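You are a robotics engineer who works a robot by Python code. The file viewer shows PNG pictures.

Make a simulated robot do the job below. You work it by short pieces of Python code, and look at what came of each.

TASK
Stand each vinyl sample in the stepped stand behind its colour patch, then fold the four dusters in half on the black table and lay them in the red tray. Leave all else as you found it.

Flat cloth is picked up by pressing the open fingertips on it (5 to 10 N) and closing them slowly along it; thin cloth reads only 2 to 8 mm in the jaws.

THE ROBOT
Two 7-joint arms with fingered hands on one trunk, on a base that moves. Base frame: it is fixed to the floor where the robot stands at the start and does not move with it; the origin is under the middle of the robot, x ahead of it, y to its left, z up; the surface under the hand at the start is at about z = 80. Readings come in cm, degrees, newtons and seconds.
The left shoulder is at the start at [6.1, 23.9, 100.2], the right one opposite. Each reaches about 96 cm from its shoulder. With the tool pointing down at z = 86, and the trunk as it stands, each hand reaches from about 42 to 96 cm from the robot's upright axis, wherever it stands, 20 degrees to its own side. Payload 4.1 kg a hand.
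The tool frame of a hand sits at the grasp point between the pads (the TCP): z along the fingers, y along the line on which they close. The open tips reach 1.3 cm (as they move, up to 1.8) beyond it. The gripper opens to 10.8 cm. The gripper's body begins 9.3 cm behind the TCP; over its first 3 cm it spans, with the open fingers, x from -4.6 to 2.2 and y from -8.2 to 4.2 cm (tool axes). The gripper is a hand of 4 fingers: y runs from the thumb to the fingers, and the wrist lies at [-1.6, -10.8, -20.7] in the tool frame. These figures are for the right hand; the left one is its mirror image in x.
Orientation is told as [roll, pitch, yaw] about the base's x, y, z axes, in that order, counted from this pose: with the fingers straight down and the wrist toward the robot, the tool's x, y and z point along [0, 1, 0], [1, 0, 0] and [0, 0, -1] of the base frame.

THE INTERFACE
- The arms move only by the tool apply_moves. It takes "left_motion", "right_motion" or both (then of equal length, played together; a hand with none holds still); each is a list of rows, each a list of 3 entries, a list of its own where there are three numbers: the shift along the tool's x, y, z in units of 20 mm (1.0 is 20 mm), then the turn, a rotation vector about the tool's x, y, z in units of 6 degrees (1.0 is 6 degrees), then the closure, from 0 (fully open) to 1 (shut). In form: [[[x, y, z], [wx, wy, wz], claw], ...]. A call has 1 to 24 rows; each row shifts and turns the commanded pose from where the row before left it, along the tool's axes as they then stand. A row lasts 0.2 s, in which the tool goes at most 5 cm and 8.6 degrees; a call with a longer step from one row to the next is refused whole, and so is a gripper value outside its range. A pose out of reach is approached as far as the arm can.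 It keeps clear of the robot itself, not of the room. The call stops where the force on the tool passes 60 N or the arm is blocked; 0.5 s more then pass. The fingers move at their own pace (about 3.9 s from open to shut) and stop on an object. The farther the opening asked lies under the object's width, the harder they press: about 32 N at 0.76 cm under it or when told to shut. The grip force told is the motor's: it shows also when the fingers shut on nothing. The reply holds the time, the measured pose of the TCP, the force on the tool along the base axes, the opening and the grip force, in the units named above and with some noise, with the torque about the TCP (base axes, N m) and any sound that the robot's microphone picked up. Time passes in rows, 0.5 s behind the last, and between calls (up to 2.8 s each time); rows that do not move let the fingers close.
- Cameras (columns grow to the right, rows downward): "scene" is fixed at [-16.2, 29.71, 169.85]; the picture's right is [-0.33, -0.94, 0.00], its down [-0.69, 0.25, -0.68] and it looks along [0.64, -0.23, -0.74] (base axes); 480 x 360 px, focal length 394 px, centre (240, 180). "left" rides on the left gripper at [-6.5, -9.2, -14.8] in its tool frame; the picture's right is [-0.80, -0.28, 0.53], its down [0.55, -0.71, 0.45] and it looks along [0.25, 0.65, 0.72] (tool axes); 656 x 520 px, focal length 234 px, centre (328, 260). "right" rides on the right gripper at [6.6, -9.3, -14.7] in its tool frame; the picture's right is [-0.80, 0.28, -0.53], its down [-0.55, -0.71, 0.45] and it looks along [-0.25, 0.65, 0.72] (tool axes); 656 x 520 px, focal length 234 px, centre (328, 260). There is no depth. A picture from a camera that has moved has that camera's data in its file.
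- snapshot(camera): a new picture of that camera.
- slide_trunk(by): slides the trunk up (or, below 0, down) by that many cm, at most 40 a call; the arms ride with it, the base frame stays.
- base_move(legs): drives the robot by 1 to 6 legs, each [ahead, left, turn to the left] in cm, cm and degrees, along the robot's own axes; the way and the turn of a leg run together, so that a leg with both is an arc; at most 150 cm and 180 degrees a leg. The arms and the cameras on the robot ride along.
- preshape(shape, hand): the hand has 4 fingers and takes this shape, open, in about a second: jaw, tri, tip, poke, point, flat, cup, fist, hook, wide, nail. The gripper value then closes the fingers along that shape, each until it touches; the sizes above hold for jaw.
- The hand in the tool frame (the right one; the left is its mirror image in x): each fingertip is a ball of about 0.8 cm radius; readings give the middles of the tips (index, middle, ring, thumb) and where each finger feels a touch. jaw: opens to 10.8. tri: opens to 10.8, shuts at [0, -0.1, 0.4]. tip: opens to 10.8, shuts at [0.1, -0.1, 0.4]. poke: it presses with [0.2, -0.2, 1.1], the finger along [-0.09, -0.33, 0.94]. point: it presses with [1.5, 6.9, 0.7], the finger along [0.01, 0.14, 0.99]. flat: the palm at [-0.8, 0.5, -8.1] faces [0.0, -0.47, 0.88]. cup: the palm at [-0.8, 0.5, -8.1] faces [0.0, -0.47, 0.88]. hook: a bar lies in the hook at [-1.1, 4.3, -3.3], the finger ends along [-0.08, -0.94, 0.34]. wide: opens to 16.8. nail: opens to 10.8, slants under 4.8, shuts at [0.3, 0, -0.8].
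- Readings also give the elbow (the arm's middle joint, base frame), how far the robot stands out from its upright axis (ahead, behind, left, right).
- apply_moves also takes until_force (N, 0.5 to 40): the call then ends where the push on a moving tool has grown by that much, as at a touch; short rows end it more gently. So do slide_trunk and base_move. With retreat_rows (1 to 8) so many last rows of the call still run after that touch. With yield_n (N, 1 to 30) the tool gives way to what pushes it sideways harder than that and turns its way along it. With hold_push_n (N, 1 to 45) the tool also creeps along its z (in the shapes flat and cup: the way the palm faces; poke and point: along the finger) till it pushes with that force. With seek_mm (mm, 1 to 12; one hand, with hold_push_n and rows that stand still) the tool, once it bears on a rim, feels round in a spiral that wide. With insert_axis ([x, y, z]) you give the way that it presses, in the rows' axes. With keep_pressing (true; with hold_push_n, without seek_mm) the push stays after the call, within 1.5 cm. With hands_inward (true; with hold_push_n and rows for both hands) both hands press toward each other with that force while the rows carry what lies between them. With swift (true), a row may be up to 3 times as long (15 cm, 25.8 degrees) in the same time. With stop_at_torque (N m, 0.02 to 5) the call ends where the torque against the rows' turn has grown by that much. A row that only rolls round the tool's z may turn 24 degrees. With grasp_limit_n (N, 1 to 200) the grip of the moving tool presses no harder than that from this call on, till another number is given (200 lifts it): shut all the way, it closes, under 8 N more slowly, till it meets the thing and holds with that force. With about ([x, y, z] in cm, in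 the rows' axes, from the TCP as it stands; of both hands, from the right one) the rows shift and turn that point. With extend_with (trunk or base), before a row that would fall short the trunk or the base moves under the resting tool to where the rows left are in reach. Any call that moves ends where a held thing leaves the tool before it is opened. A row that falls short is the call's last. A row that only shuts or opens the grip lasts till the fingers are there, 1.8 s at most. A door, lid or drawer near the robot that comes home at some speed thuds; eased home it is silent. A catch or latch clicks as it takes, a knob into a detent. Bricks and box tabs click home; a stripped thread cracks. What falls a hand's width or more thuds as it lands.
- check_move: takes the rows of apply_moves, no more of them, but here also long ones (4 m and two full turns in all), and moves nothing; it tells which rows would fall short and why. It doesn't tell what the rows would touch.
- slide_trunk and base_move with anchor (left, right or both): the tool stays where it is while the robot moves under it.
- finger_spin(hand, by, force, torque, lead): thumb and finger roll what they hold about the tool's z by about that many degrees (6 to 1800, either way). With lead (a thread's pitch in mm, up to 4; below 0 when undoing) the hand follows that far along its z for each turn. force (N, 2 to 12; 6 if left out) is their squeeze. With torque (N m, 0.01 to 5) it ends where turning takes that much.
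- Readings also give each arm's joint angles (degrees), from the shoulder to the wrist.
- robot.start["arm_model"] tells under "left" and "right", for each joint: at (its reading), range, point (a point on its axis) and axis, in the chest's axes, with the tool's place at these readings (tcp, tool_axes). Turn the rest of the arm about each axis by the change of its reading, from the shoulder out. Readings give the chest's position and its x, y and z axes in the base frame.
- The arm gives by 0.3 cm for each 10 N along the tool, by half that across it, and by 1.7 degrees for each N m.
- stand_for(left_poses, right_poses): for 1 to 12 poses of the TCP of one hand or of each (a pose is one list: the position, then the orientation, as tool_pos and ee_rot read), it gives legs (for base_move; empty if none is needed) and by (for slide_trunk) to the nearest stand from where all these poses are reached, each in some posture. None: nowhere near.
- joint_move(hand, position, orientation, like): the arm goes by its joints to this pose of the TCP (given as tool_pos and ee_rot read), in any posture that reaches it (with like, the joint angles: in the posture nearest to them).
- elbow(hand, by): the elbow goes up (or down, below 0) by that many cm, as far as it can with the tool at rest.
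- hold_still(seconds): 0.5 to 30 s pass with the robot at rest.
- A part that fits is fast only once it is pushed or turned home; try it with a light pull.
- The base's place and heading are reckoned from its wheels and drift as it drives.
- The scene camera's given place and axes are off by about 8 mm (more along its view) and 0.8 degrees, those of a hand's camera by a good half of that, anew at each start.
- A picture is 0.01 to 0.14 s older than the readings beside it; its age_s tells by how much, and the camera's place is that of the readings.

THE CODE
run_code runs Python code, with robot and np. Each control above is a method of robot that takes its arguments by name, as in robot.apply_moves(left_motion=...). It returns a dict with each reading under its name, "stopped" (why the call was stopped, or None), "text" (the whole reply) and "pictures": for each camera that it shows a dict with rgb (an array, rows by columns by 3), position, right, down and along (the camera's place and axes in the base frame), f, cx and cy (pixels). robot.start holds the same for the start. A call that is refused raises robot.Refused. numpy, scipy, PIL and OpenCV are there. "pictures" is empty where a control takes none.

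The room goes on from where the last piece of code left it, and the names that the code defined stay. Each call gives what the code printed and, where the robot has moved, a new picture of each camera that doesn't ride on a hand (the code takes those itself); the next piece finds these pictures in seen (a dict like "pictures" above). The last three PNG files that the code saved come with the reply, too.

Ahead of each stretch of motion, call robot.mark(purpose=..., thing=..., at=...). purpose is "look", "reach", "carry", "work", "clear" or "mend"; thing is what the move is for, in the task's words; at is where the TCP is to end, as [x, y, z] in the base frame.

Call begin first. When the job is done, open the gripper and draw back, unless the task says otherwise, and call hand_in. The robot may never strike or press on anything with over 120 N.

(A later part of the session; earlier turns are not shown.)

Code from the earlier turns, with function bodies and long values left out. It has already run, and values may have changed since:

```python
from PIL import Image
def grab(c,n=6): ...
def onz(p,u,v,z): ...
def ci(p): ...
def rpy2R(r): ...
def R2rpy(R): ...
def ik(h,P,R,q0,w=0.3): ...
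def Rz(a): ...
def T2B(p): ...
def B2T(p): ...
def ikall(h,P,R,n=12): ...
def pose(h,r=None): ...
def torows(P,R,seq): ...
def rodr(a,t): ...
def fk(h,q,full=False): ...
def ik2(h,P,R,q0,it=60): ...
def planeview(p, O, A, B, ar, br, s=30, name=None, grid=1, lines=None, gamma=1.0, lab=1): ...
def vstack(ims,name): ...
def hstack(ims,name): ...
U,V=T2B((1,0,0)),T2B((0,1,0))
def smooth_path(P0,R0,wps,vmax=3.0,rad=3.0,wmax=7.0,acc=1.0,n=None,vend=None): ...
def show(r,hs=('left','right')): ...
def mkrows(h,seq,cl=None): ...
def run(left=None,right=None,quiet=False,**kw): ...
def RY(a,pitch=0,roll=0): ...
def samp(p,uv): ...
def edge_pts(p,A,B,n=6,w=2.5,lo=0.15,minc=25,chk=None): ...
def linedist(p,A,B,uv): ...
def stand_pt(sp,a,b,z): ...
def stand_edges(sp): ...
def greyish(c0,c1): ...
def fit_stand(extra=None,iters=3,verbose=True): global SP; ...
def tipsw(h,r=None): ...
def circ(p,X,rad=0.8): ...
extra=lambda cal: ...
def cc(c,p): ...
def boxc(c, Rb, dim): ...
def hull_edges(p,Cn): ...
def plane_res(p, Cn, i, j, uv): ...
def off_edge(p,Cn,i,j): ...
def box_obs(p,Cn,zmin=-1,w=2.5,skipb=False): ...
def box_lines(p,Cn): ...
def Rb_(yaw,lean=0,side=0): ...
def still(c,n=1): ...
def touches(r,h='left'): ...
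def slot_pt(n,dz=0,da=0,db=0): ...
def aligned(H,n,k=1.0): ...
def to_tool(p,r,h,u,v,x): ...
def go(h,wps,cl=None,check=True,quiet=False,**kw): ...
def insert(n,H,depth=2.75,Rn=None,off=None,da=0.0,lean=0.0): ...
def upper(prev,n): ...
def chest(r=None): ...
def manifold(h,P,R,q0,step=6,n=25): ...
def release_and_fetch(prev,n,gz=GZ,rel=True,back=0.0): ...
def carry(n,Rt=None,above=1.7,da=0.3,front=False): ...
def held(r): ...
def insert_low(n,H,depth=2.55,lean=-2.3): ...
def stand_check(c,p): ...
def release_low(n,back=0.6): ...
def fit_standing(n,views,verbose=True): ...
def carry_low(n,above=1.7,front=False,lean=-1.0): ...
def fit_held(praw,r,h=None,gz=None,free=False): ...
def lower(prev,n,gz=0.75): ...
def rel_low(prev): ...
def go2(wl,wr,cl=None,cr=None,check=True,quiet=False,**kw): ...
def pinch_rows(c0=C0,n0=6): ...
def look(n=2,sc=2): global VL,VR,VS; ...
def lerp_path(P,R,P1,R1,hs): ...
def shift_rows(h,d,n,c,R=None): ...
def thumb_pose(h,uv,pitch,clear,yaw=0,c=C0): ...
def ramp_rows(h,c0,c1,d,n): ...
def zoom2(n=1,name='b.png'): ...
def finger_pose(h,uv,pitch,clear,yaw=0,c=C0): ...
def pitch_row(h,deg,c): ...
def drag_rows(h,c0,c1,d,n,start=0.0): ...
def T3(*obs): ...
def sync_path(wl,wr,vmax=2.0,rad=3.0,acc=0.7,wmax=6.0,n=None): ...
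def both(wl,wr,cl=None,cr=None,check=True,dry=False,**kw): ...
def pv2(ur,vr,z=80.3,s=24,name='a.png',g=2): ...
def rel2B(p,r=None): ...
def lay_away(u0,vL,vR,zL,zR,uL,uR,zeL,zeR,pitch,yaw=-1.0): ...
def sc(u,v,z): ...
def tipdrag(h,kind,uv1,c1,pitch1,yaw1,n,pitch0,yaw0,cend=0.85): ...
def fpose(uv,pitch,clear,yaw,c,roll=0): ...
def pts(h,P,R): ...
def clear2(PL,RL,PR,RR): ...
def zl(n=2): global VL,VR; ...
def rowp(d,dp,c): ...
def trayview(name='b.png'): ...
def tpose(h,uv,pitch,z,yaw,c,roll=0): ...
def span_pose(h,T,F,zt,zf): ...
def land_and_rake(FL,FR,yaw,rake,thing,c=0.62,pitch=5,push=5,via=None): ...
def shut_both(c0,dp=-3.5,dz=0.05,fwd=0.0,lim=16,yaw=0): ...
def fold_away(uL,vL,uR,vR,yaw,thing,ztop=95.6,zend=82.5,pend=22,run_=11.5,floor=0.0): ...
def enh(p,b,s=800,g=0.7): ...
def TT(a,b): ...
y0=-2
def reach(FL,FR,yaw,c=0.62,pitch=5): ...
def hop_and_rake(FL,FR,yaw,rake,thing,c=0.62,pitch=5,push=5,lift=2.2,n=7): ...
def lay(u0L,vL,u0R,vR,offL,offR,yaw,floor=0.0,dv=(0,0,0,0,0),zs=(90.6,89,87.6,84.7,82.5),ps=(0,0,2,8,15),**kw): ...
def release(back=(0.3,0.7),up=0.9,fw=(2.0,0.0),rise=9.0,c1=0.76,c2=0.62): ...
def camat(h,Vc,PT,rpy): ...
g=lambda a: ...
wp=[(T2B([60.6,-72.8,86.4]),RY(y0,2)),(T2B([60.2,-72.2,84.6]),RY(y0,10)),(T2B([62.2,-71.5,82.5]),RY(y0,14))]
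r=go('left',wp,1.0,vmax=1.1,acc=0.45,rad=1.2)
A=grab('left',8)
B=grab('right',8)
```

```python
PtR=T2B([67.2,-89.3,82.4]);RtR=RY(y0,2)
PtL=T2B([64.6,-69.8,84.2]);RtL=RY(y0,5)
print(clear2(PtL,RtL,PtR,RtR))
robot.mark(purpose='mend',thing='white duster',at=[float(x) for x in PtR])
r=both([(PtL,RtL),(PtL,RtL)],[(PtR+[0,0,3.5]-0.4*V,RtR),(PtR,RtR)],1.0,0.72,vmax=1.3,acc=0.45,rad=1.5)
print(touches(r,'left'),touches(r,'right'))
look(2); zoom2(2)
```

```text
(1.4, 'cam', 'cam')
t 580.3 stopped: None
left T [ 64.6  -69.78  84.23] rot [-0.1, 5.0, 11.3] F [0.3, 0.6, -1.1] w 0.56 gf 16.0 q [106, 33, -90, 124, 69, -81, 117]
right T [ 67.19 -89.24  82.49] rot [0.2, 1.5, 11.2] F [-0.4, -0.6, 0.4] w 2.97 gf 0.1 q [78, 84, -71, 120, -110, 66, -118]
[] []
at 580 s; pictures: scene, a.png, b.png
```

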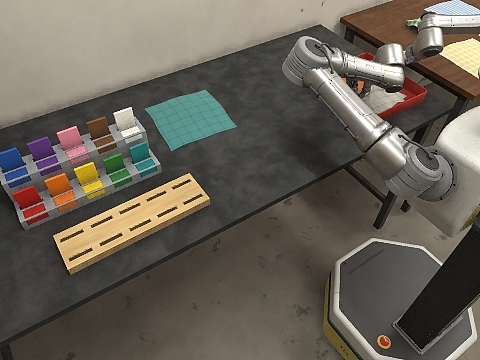

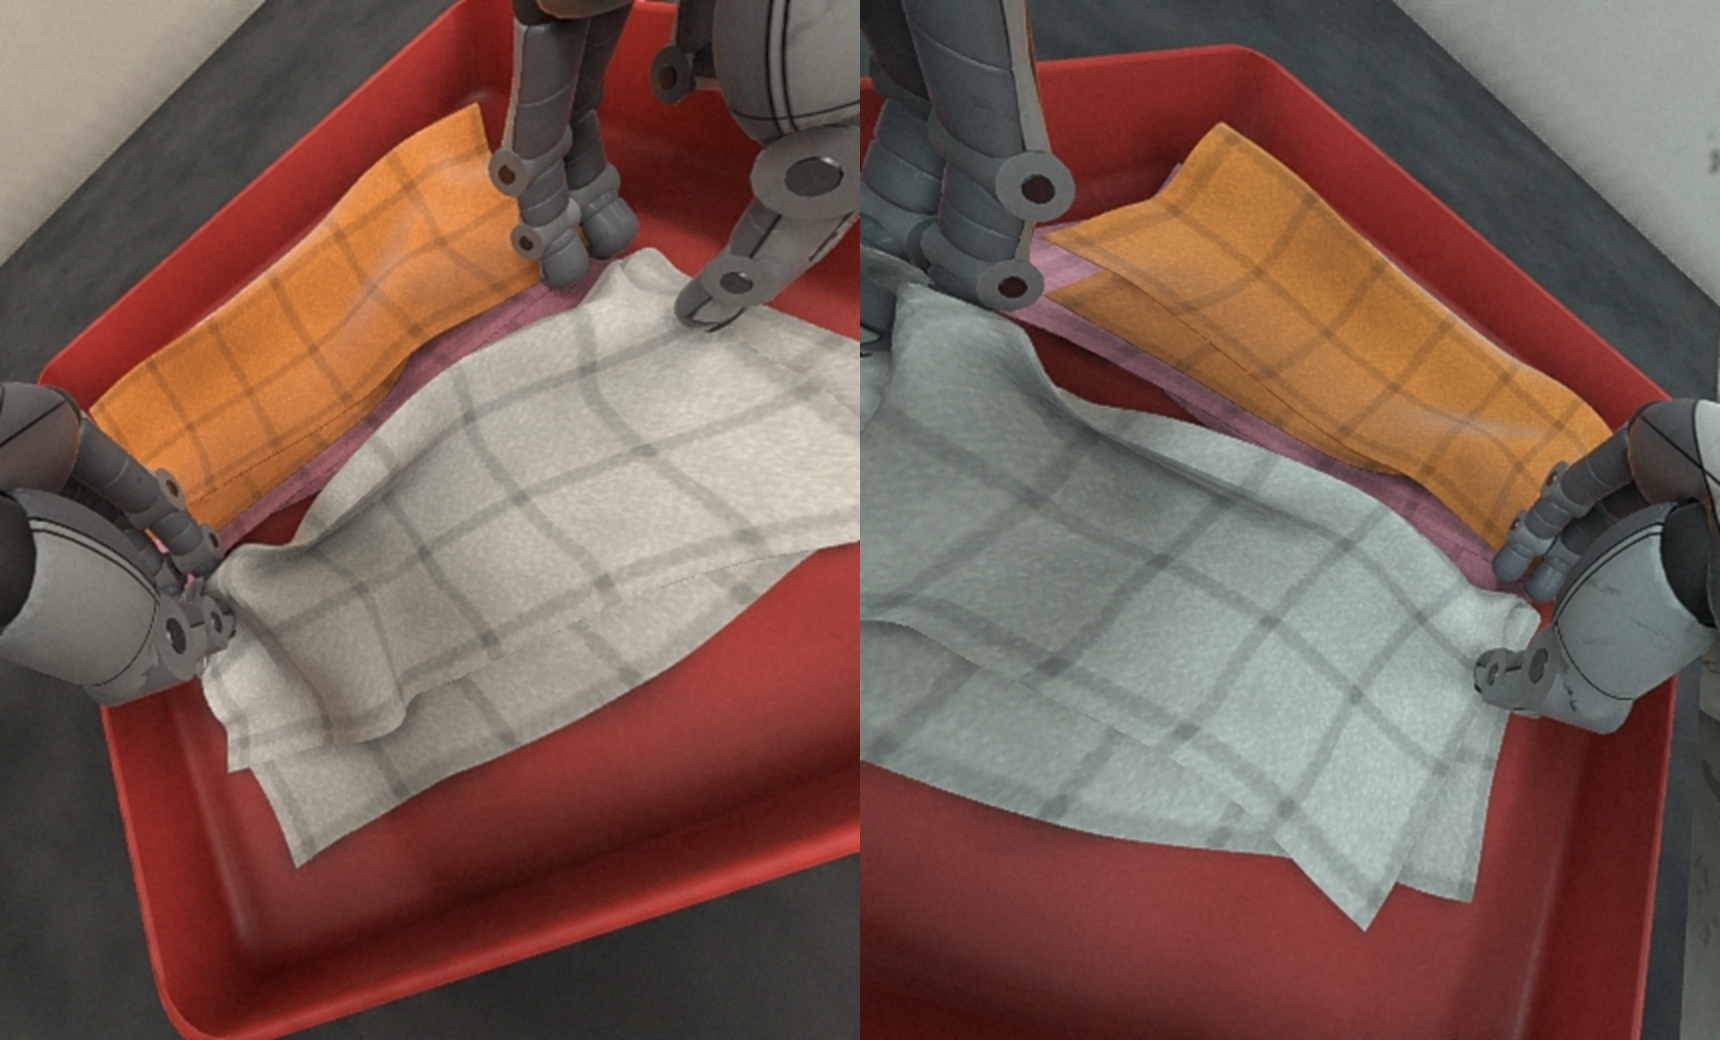

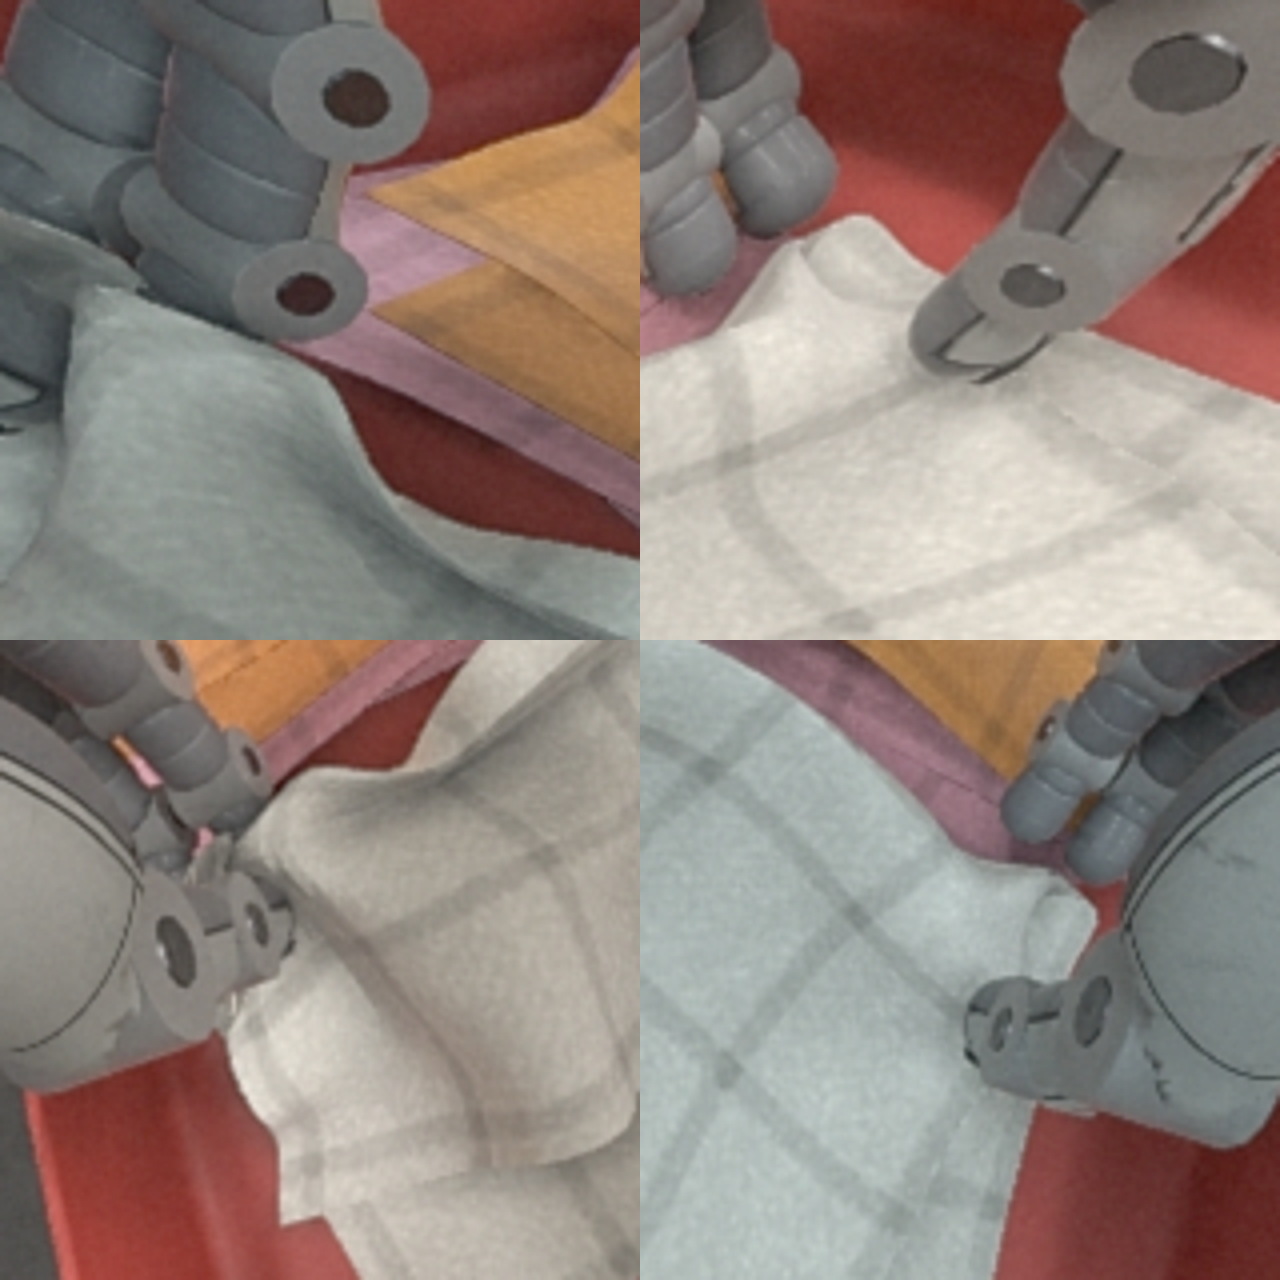

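```python
r=run(right=ramp_rows('right',0.72,1.0,0.0*U+np.array([0,0,-0.2]),6)+still(1.0,3),grasp_limit_n=16)
print(r['right_fingertips'],touches(r,'right'))
look(2)
```

```text
t 583.2 stopped: None
right T [ 67.24 -89.3   82.35] rot [0.1, 1.5, 11.2] F [-0.4, 0.1, 0.6] w 0.46 gf 15.7 q [78, 84, -71, 120, -111, 66, -118]
  | left_mean force: [0.2, 0.58, -1.11]
  | right_mean force: [-0.39, 0.08, 0.67]
[[0.9, 1.15, 0.41], [-0.95, 0.24, 0.01], [-2.78, -0.44, -7.1], [0.33, -0.08, 0.03]] []
at 584 s; pictures: scene, a.png
```

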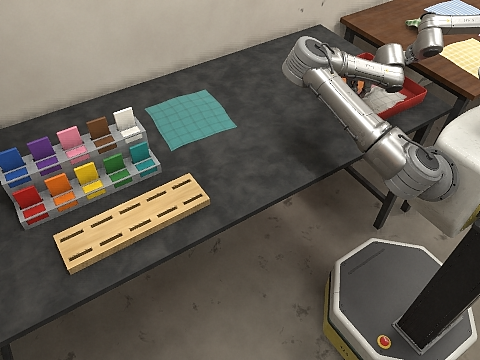

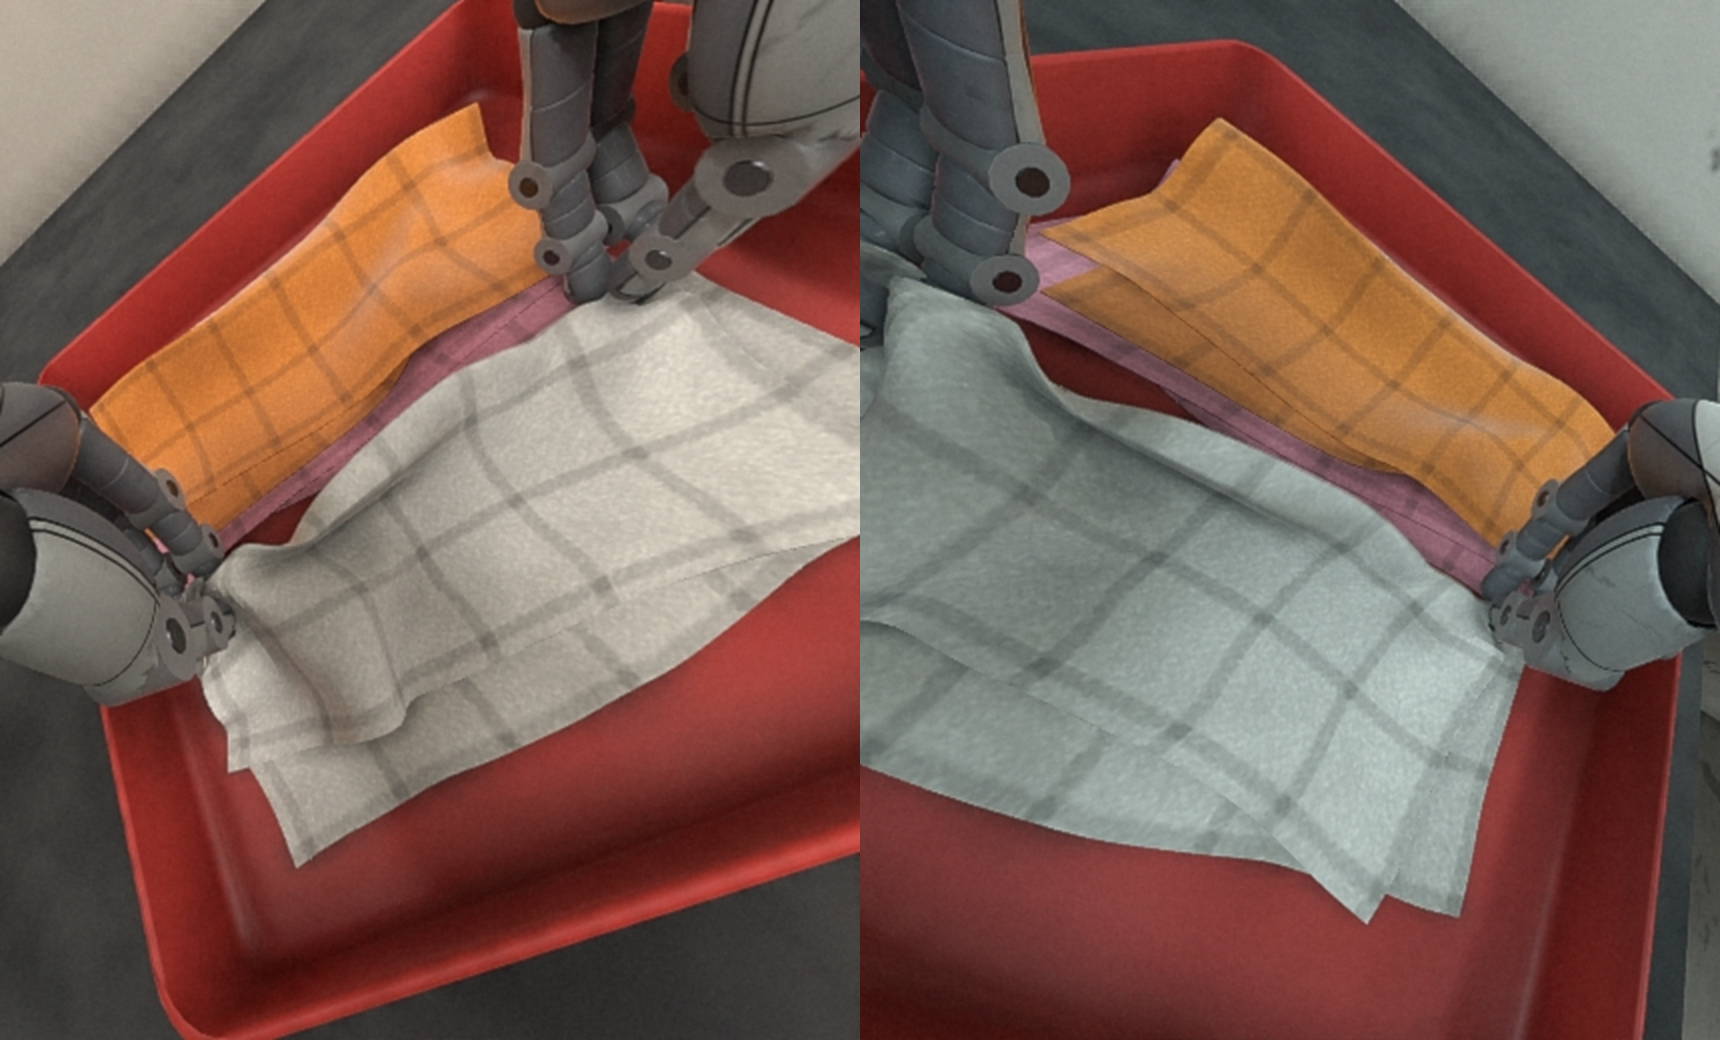

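```python
wl=[(T2B([63.5,-70.0,86.5]),RY(y0,2)),(T2B([60.0,-70.3,89.3]),RY(y0,0))]
wr=[(T2B([66.0,-89.6,87.0]),RY(y0,1)),(T2B([60.6,-90.0,92.4]),RY(y0,0))]
both(wl,wr,1.0,1.0,vmax=1.3,acc=0.35,rad=3,dry=True)
r=both(wl,wr,1.0,1.0,vmax=1.3,acc=0.35,rad=3)
look(2)
```

```text
14 every row is in reach
left fingertips at the last pose, as now bent (base frame): [[75.9, -55.3, 88.9], [75.1, -53.6, 89.0], [73.6, -52.1, 96.4], [74.4, -54.9, 89.3]]
right fingertips at the last pose, as now bent (base frame): [[80.1, -72.5, 91.9], [80.0, -74.6, 92.2], [79.9, -76.3, 99.4], [79.8, -73.3, 92.3]]
t 585.5 stopped: stopped in row 4 (right hand): the held thing left the tool; the commanded pose is now the measured one
left T [ 64.04 -69.92  85.29] rot [0.2, 3.6, 11.3] F [0.6, 1.0, 0.4] w 0.56 gf 16.0 q [107, 32, -90, 125, 69, -82, 118]
right T [ 66.6  -89.45  84.48] rot [0.1, 1.4, 11.2] F [0.0, -0.1, -1.7] w 0.0 gf 16.0 q [80, 85, -70, 120, -108, 68, -120]
  | stopped in row 4 (right hand): the held thing left the tool; the commanded pose is now the measured one
at 586 s; pictures: scene, a.png
```

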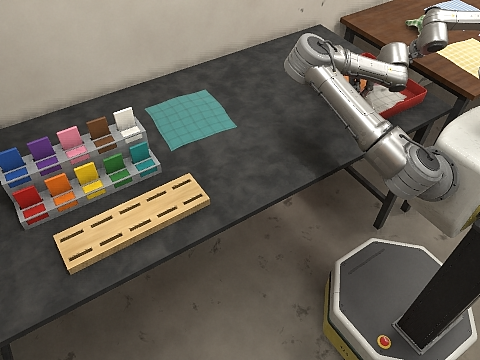

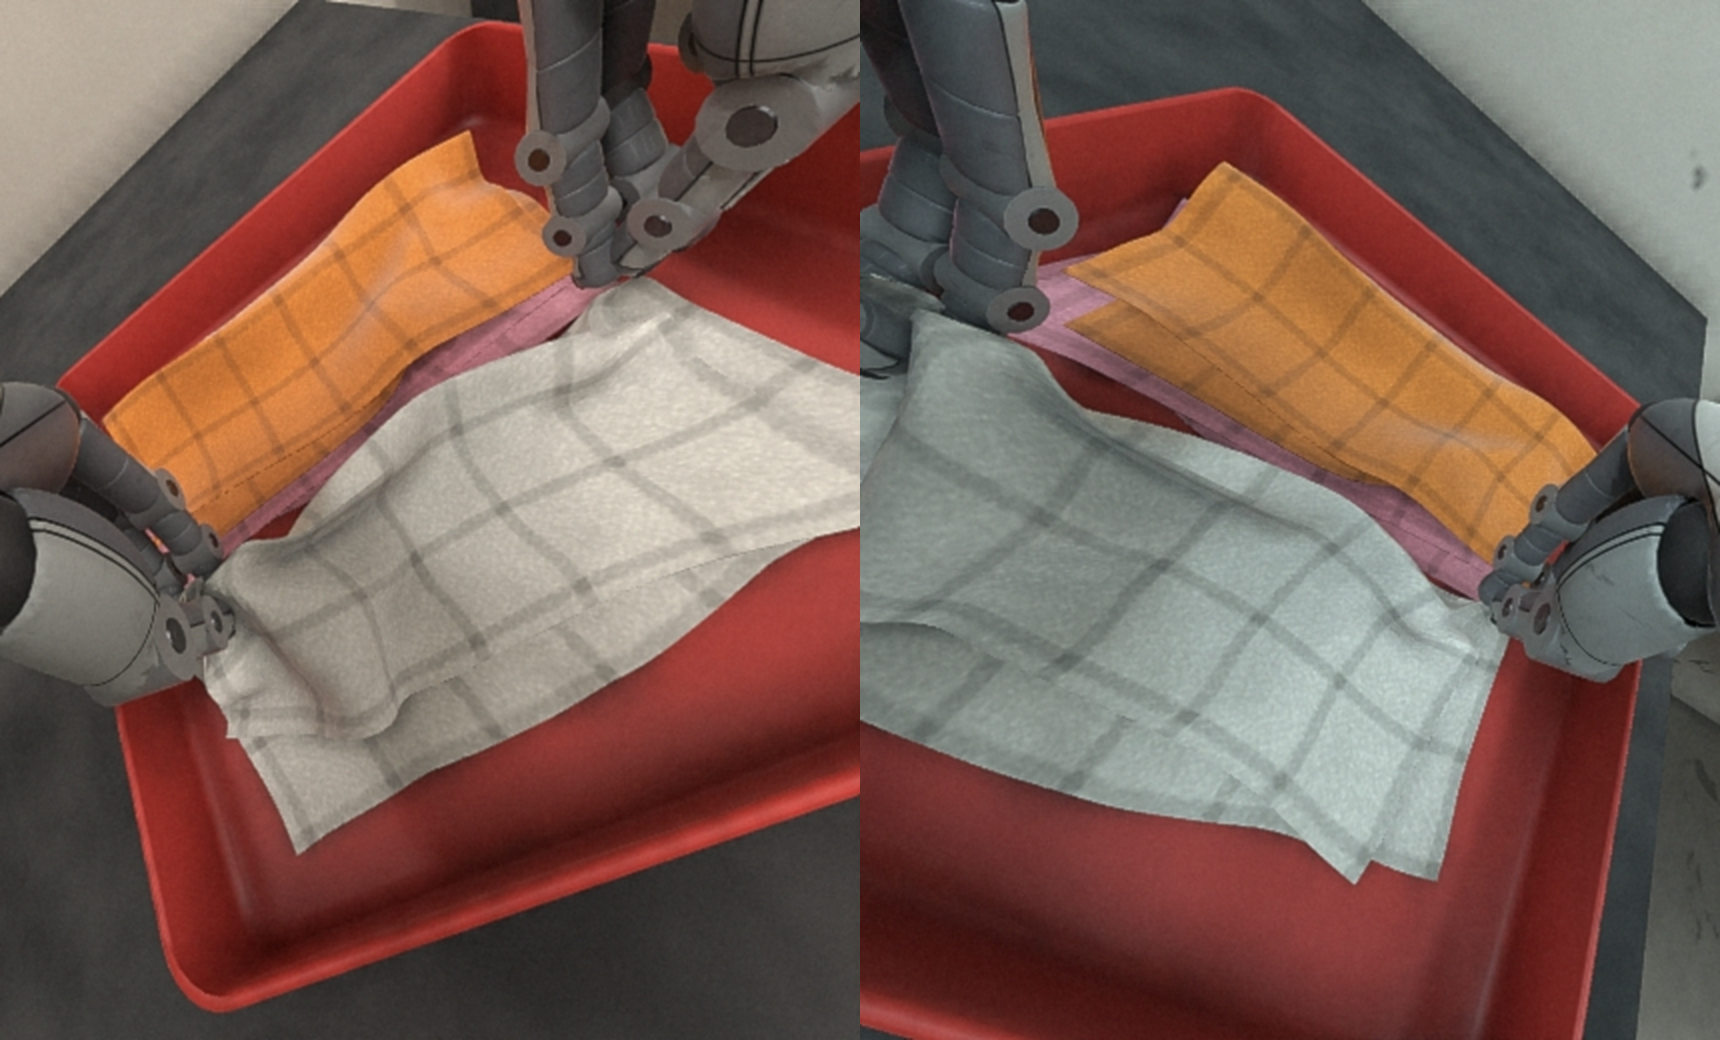

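```python
PtR=T2B([66.5,-89.2,82.08]);RtR=RY(y0,4)
rows=ramp_rows('right',1.0,0.64,np.array([0,0,0.0]),7)
b=pose('right')
seq=smooth_path(b[0],b[1],[(PtR+[0,0,1.8],RtR),(PtR,RtR)],vmax=0.7,acc=0.3,rad=0.5,n=10)
cls=np.r_[np.linspace(0.95,0.64,7),[0.64]*3]
# stay high until the fingers are open
seq=[(b[0],b[1])]*3+seq[2:]
cls=np.r_[np.linspace(0.95,0.64,7),[0.64]*(len(seq)-7)]
r=run(right=mkrows('right',seq,cls))
print(touches(r,'right'),r['right_fingertips'])
if r['stopped'] is None and abs(r['right_wrist_force'][2])<8:
    r=run(right=ramp_rows('right',0.64,1.0,0.6*U+np.array([0,0,-0.08]),8)+still(1.0,3),grasp_limit_n=16)
    print(r['right_fingertips'],touches(r,'right'))
look(2); zoom2(2)
```

```text
t 588.6 stopped: None
right T [ 66.51 -89.21  82.13] rot [0.0, 3.7, 11.1] F [-2.2, 1.2, -0.8] w 3.8 gf 0.1 q [78, 84, -71, 119, -109, 67, -119]
[] [[0.8, 2.74, 0.45], [-0.88, 2.69, 0.5], [-2.74, -0.81, -5.98], [-0.25, -2.82, 0.37]]
t 592.1 stopped: None
right T [ 67.16 -89.26  82.  ] rot [0.0, 3.7, 11.1] F [-1.0, -0.2, -0.4] w 0.59 gf 16.3 q [78, 83, -71, 118, -109, 67, -120]
  | left_mean force: [0.34, 0.47, 0.09]
  | right_mean force: [-1.17, -0.06, -0.69]
[[0.9, 1.09, 0.31], [-0.94, 0.61, 0.19], [-2.72, -0.34, -7.08], [0.15, -0.3, -0.06]] []
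at 592 s; pictures: scene, a.png, b.png
```

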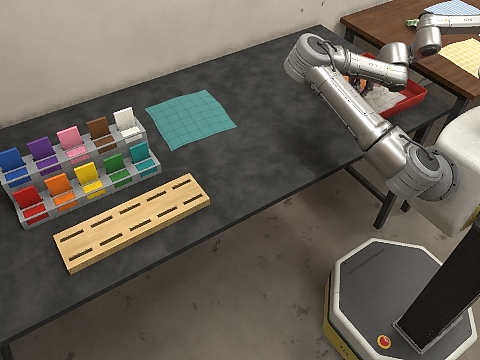

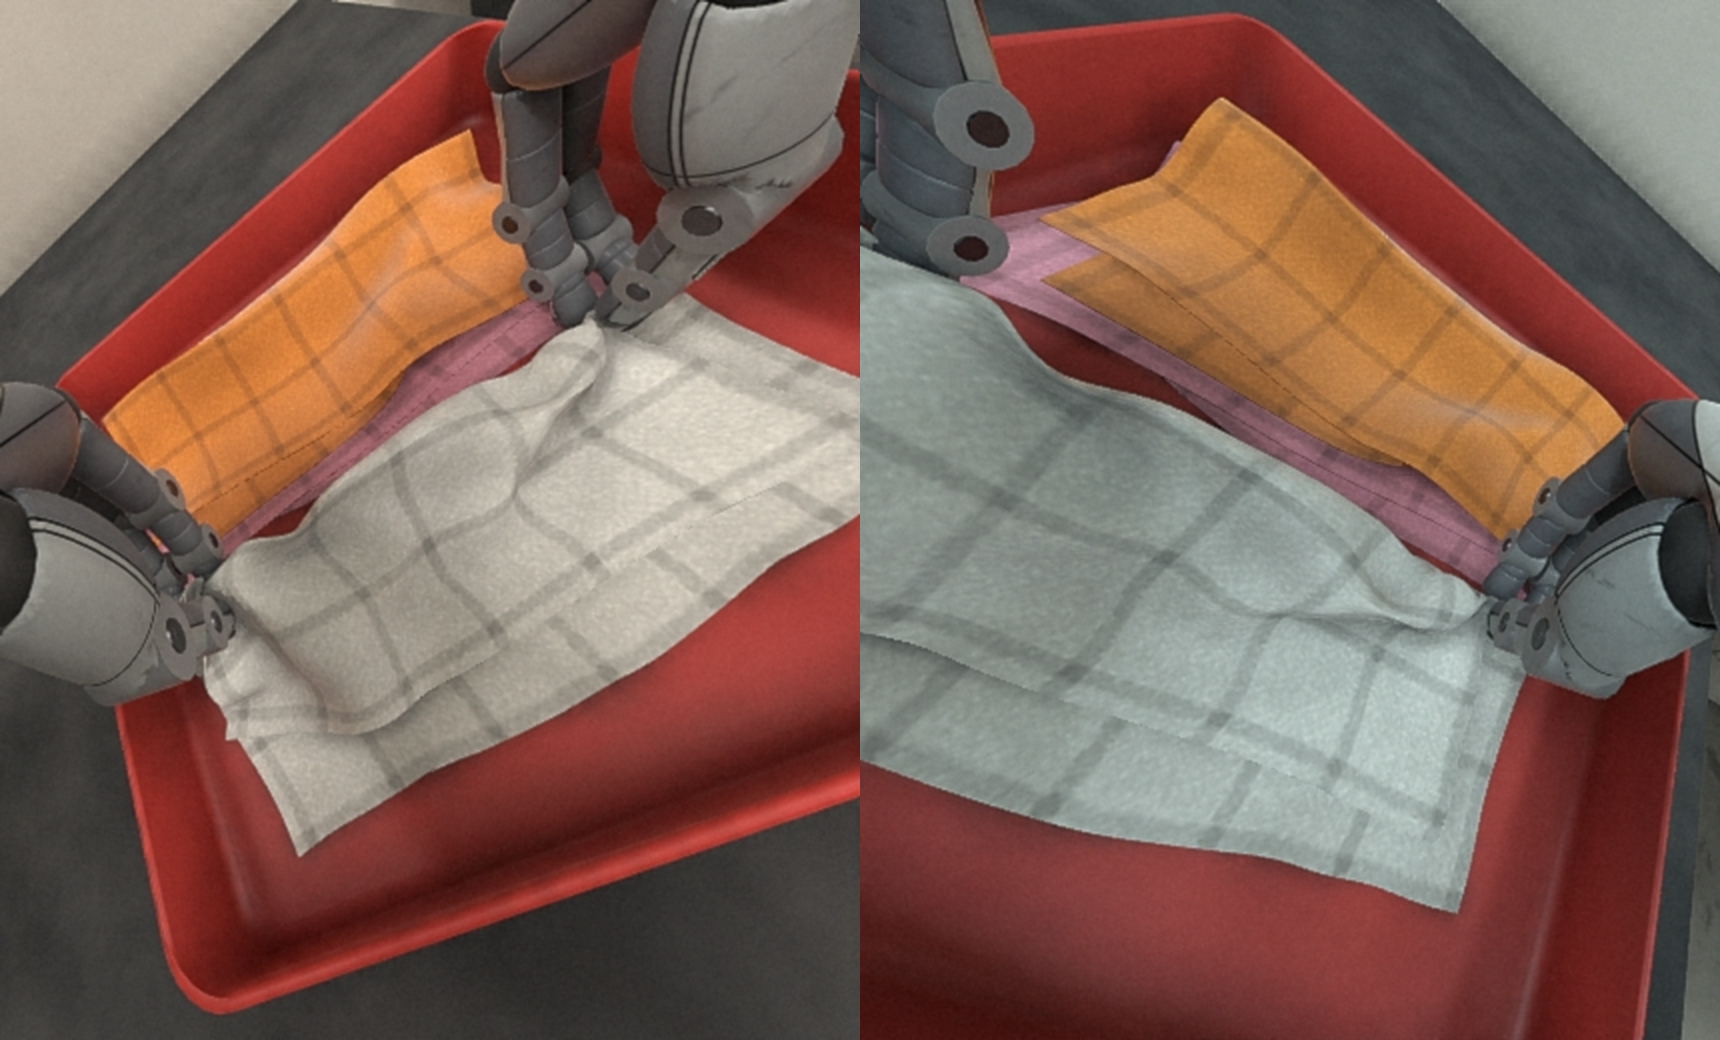

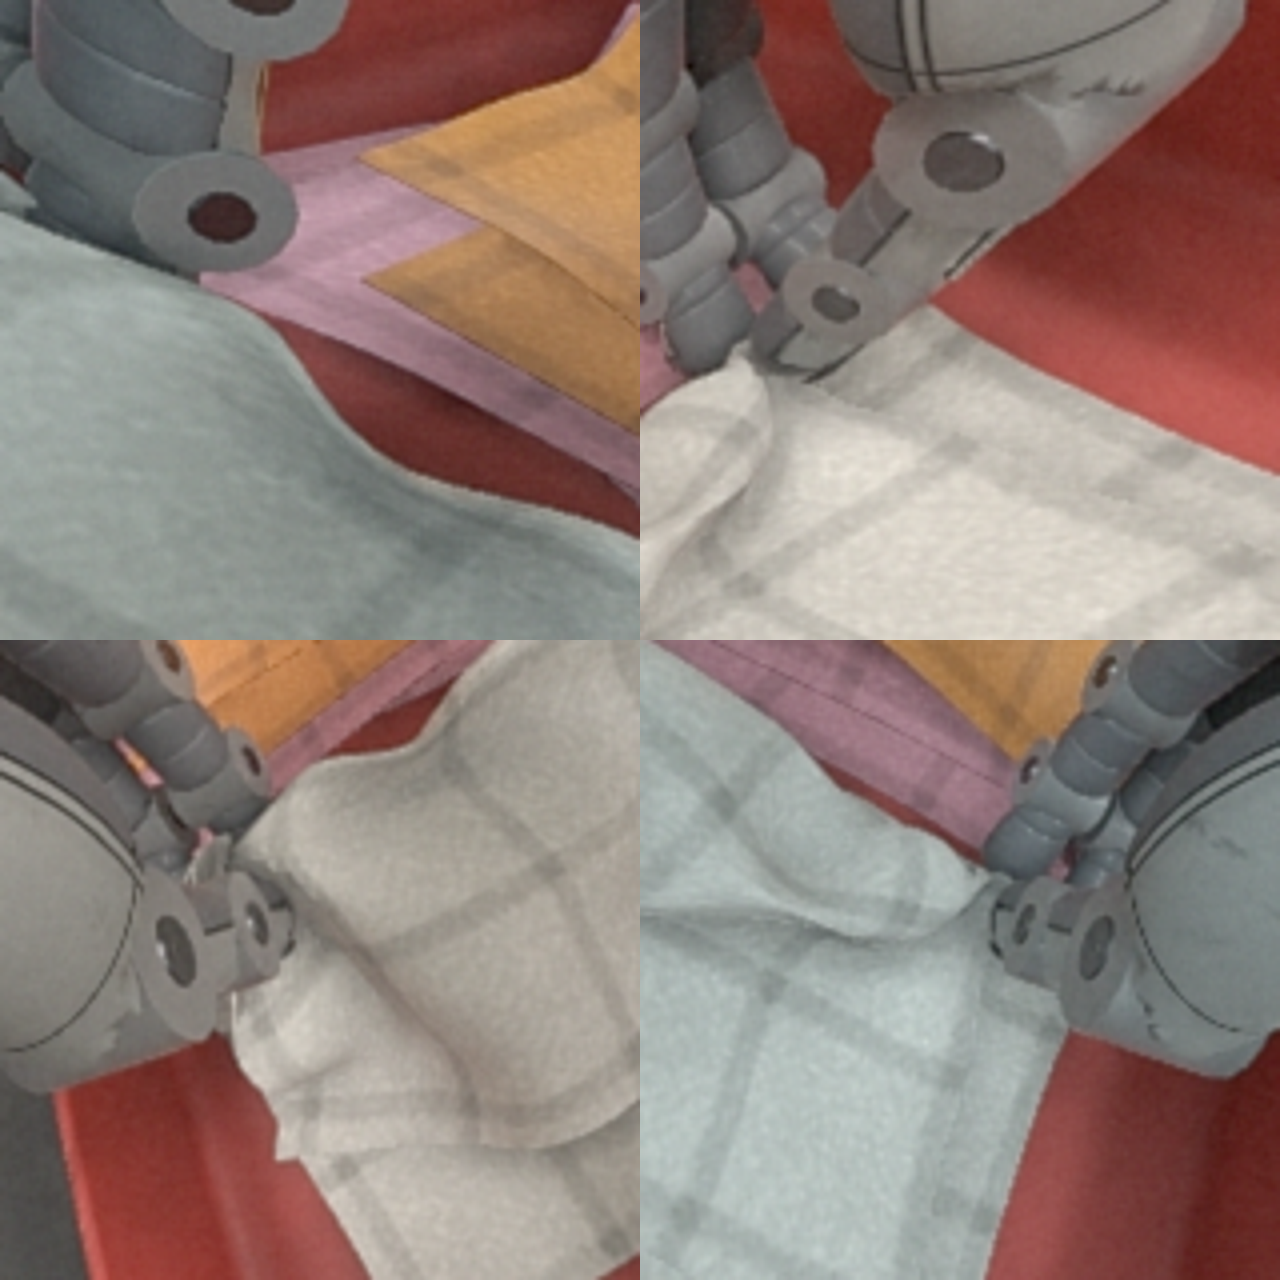

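```python
wl=[(T2B([63.6,-70.0,87.0]),RY(y0,2)),(T2B([61.0,-70.0,89.2]),RY(y0,0))]
wr=[(T2B([66.5,-89.4,86.0]),RY(y0,2)),(T2B([61.5,-89.7,90.0]),RY(y0,0))]
r=both(wl,wr,1.0,1.0,vmax=1.1,acc=0.3,rad=3)
look(2); pv2((52,72),(-96,-64),z=80.55,s=30,name='b.png',g=2)
```

```text
t 595.4 stopped: None
left T [ 61.02 -69.98  89.19] rot [-0.1, 0.3, 11.2] F [-0.1, 1.7, -1.2] w 0.56 gf 15.7 q [111, 33, -86, 130, 71, -86, 122]
right T [ 61.51 -89.63  89.98] rot [0.1, 0.7, 11.6] F [-1.4, -1.1, -2.9] w 0.36 gf 16.1 q [83, 92, -65, 127, -101, 72, -120]
at 596 s; pictures: scene, a.png, b.png
```

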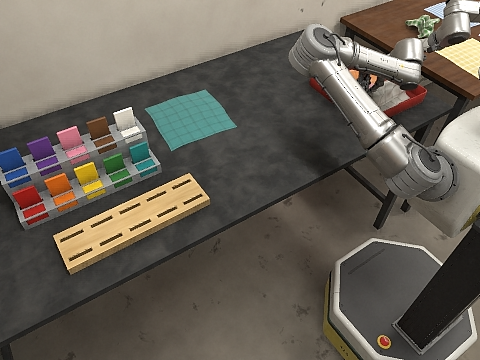

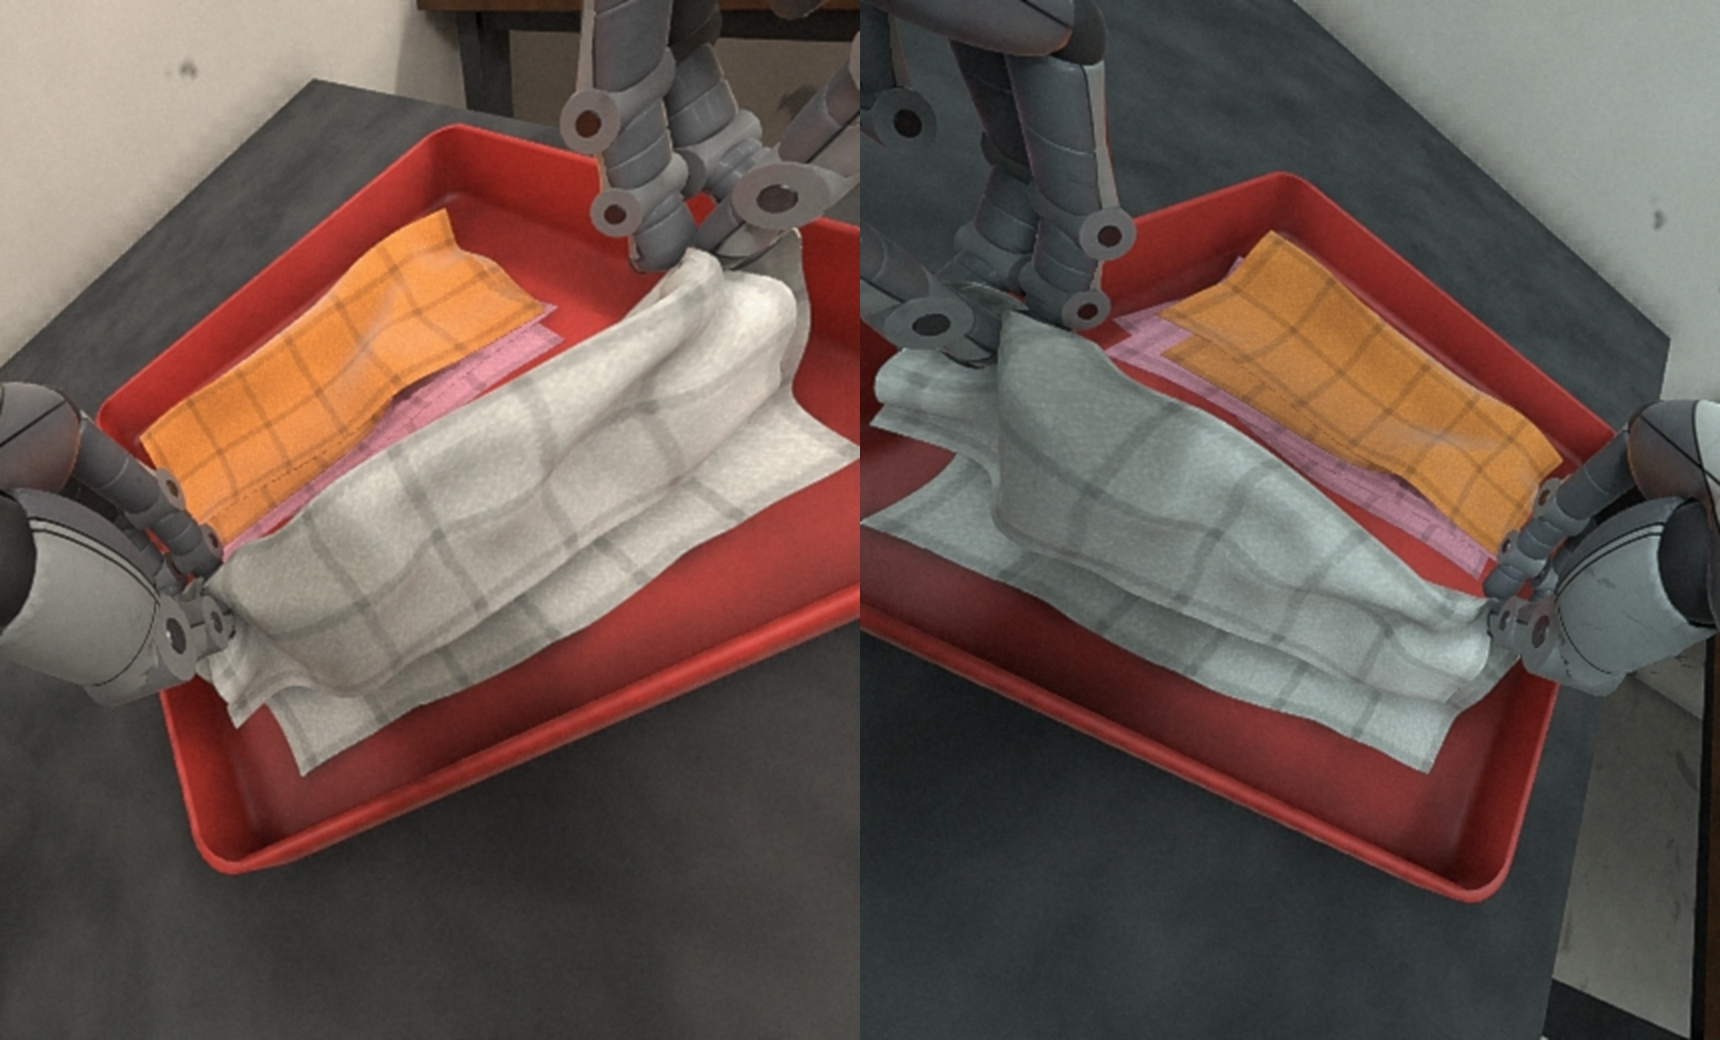

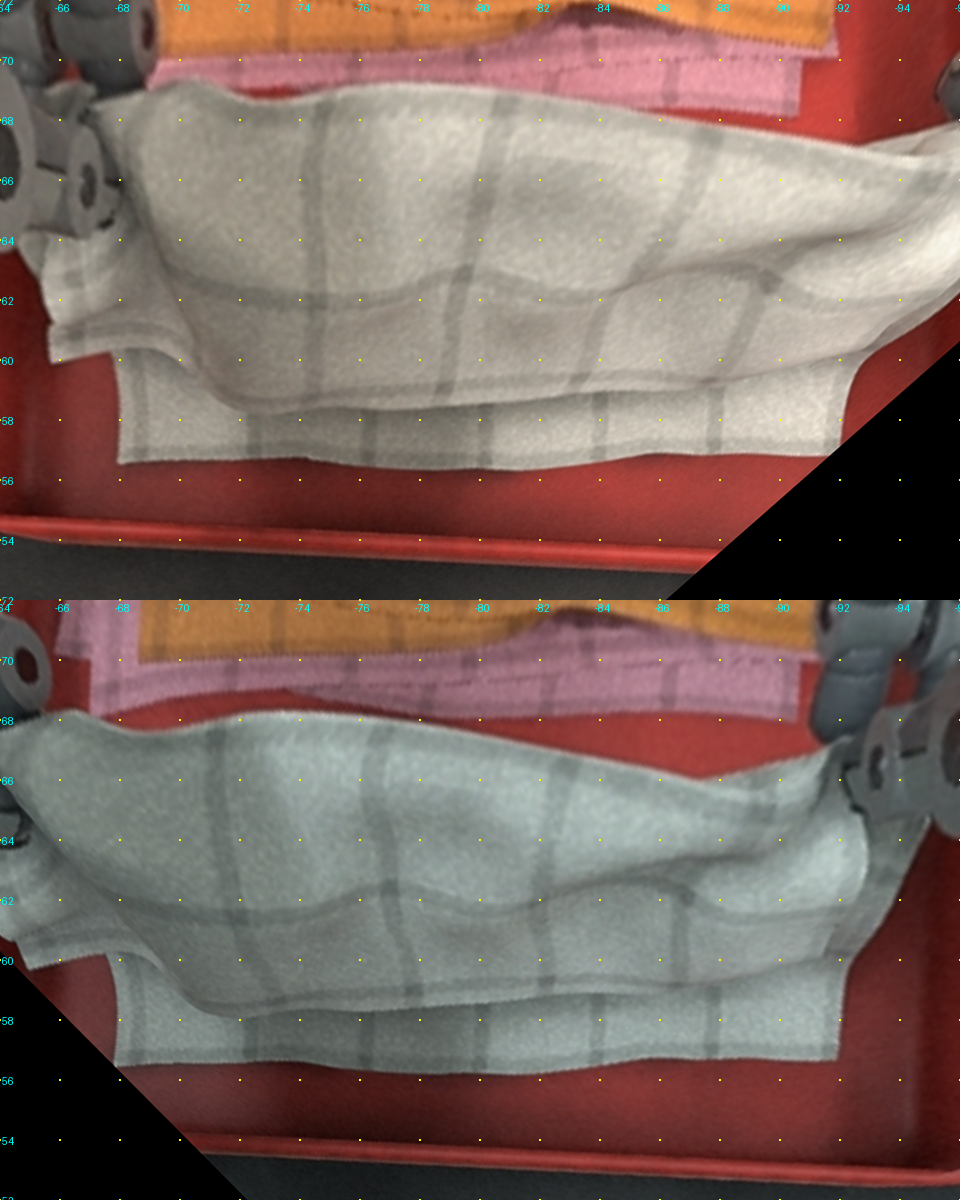

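```python
print('NL',TT((236,727),(870,425)));print('NR',TT((783,390),(1450,705)))
print('edge st1',TT((395,675),(1062,553)),'st2',TT((482,612),(1168,610)),'st3',TT((576,553),(1262,650)),'st4',TT((680,485),(1357,690)))
print('5cm stripe',TT((365,603),(1088,490)),TT((440,533),(1210,530)),TT((651,407),(1388,627)))
print('crest',TT((308,510),(1180,403)),TT((407,440),(1272,460)),TT((520,380),(1352,530)))
A=grab('left',6);B=grab('right',6)
hstack([g(A['rgb']).crop((516,100,656,250)).resize((840,900),Image.BICUBIC),g(B['rgb']).crop((220,255,360,405)).resize((840,900),Image.BICUBIC)],'b.png')
```

```text
NL (array([ 58.79, -67.13,  83.66]), [array([0.6, 0.9]), array([ 0.9, -1.1])])
NR (array([ 59.19, -90.69,  83.36]), [array([-0.3, -0.2]), array([-0.1,  0.2])])
edge st1 (array([ 57.56, -74.25,  83.66]), [array([-1.1, -1.4]), array([-1.3,  1.5])]) st2 (array([ 57.6 , -78.29,  83.86]), [array([1.6, 1.5]), array([ 1.1, -1.8])]) st3 (array([ 57.7 , -82.01,  84.03]), [array([1.4, 1.2]), array([ 0.7, -1.3])]) st4 (array([ 58.18, -86.36,  83.07]), [array([1.7, 1.1]), array([ 0.6, -1.3])])
5cm stripe (array([ 58.46, -75.14,  88.38]), [array([0.5, 0.5]), array([ 0.4, -0.6])]) (array([ 59.3 , -78.45,  88.03]), [array([0.2, 0.2]), array([ 0.1, -0.3])]) (array([ 59.37, -85.58,  87.54]), [array([-0.9, -0.7]), array([-0.4,  0.8])])
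crest (array([ 61.99, -75.4 ,  89.71]), [array([-0.1, -0.1]), array([-0.1,  0.1])]) (array([ 61.03, -79.11,  91.09]), [array([-0.4, -0.3]), array([-0.2,  0.4])]) (array([ 60.43, -82.42,  90.99]), [array([0.8, 0.6]), array([ 0.3, -0.8])])
at 596 s; pictures: b.png
```

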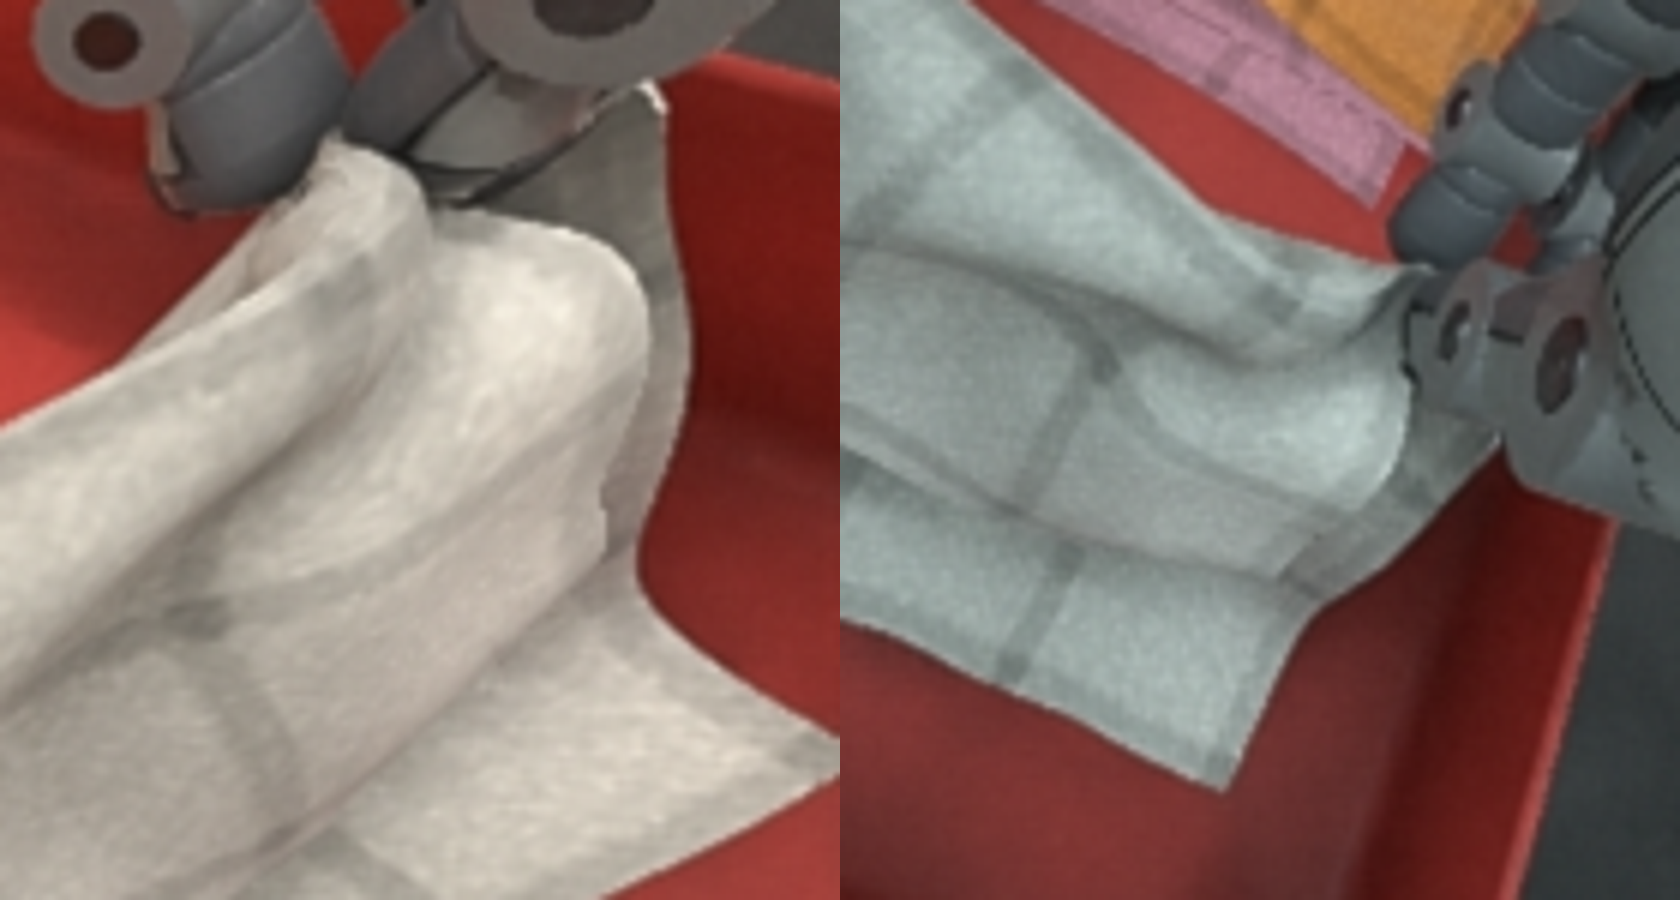

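```python
r=both([(T2B([59.2,-70.9,86.9]),RY(y0,0))],[(T2B([59.3,-90.7,88.0]),RY(y0,0))],1.0,1.0,vmax=0.8,acc=0.3)
look(2); pv2((52,72),(-96,-64),z=80.55,s=30,name='b.png',g=2)
```

```text
t 597.9 stopped: None
left T [ 59.17 -70.91  86.95] rot [0.0, -0.1, 11.2] F [-0.4, -1.4, -0.2] w 0.56 gf 15.9 q [110, 30, -87, 132, 69, -88, 127]
right T [ 59.33 -90.72  88.02] rot [0.0, -0.3, 11.1] F [0.4, 1.3, 0.0] w 0.36 gf 16.0 q [80, 96, -65, 132, -103, 69, -118]
at 599 s; pictures: scene, a.png, b.png
```

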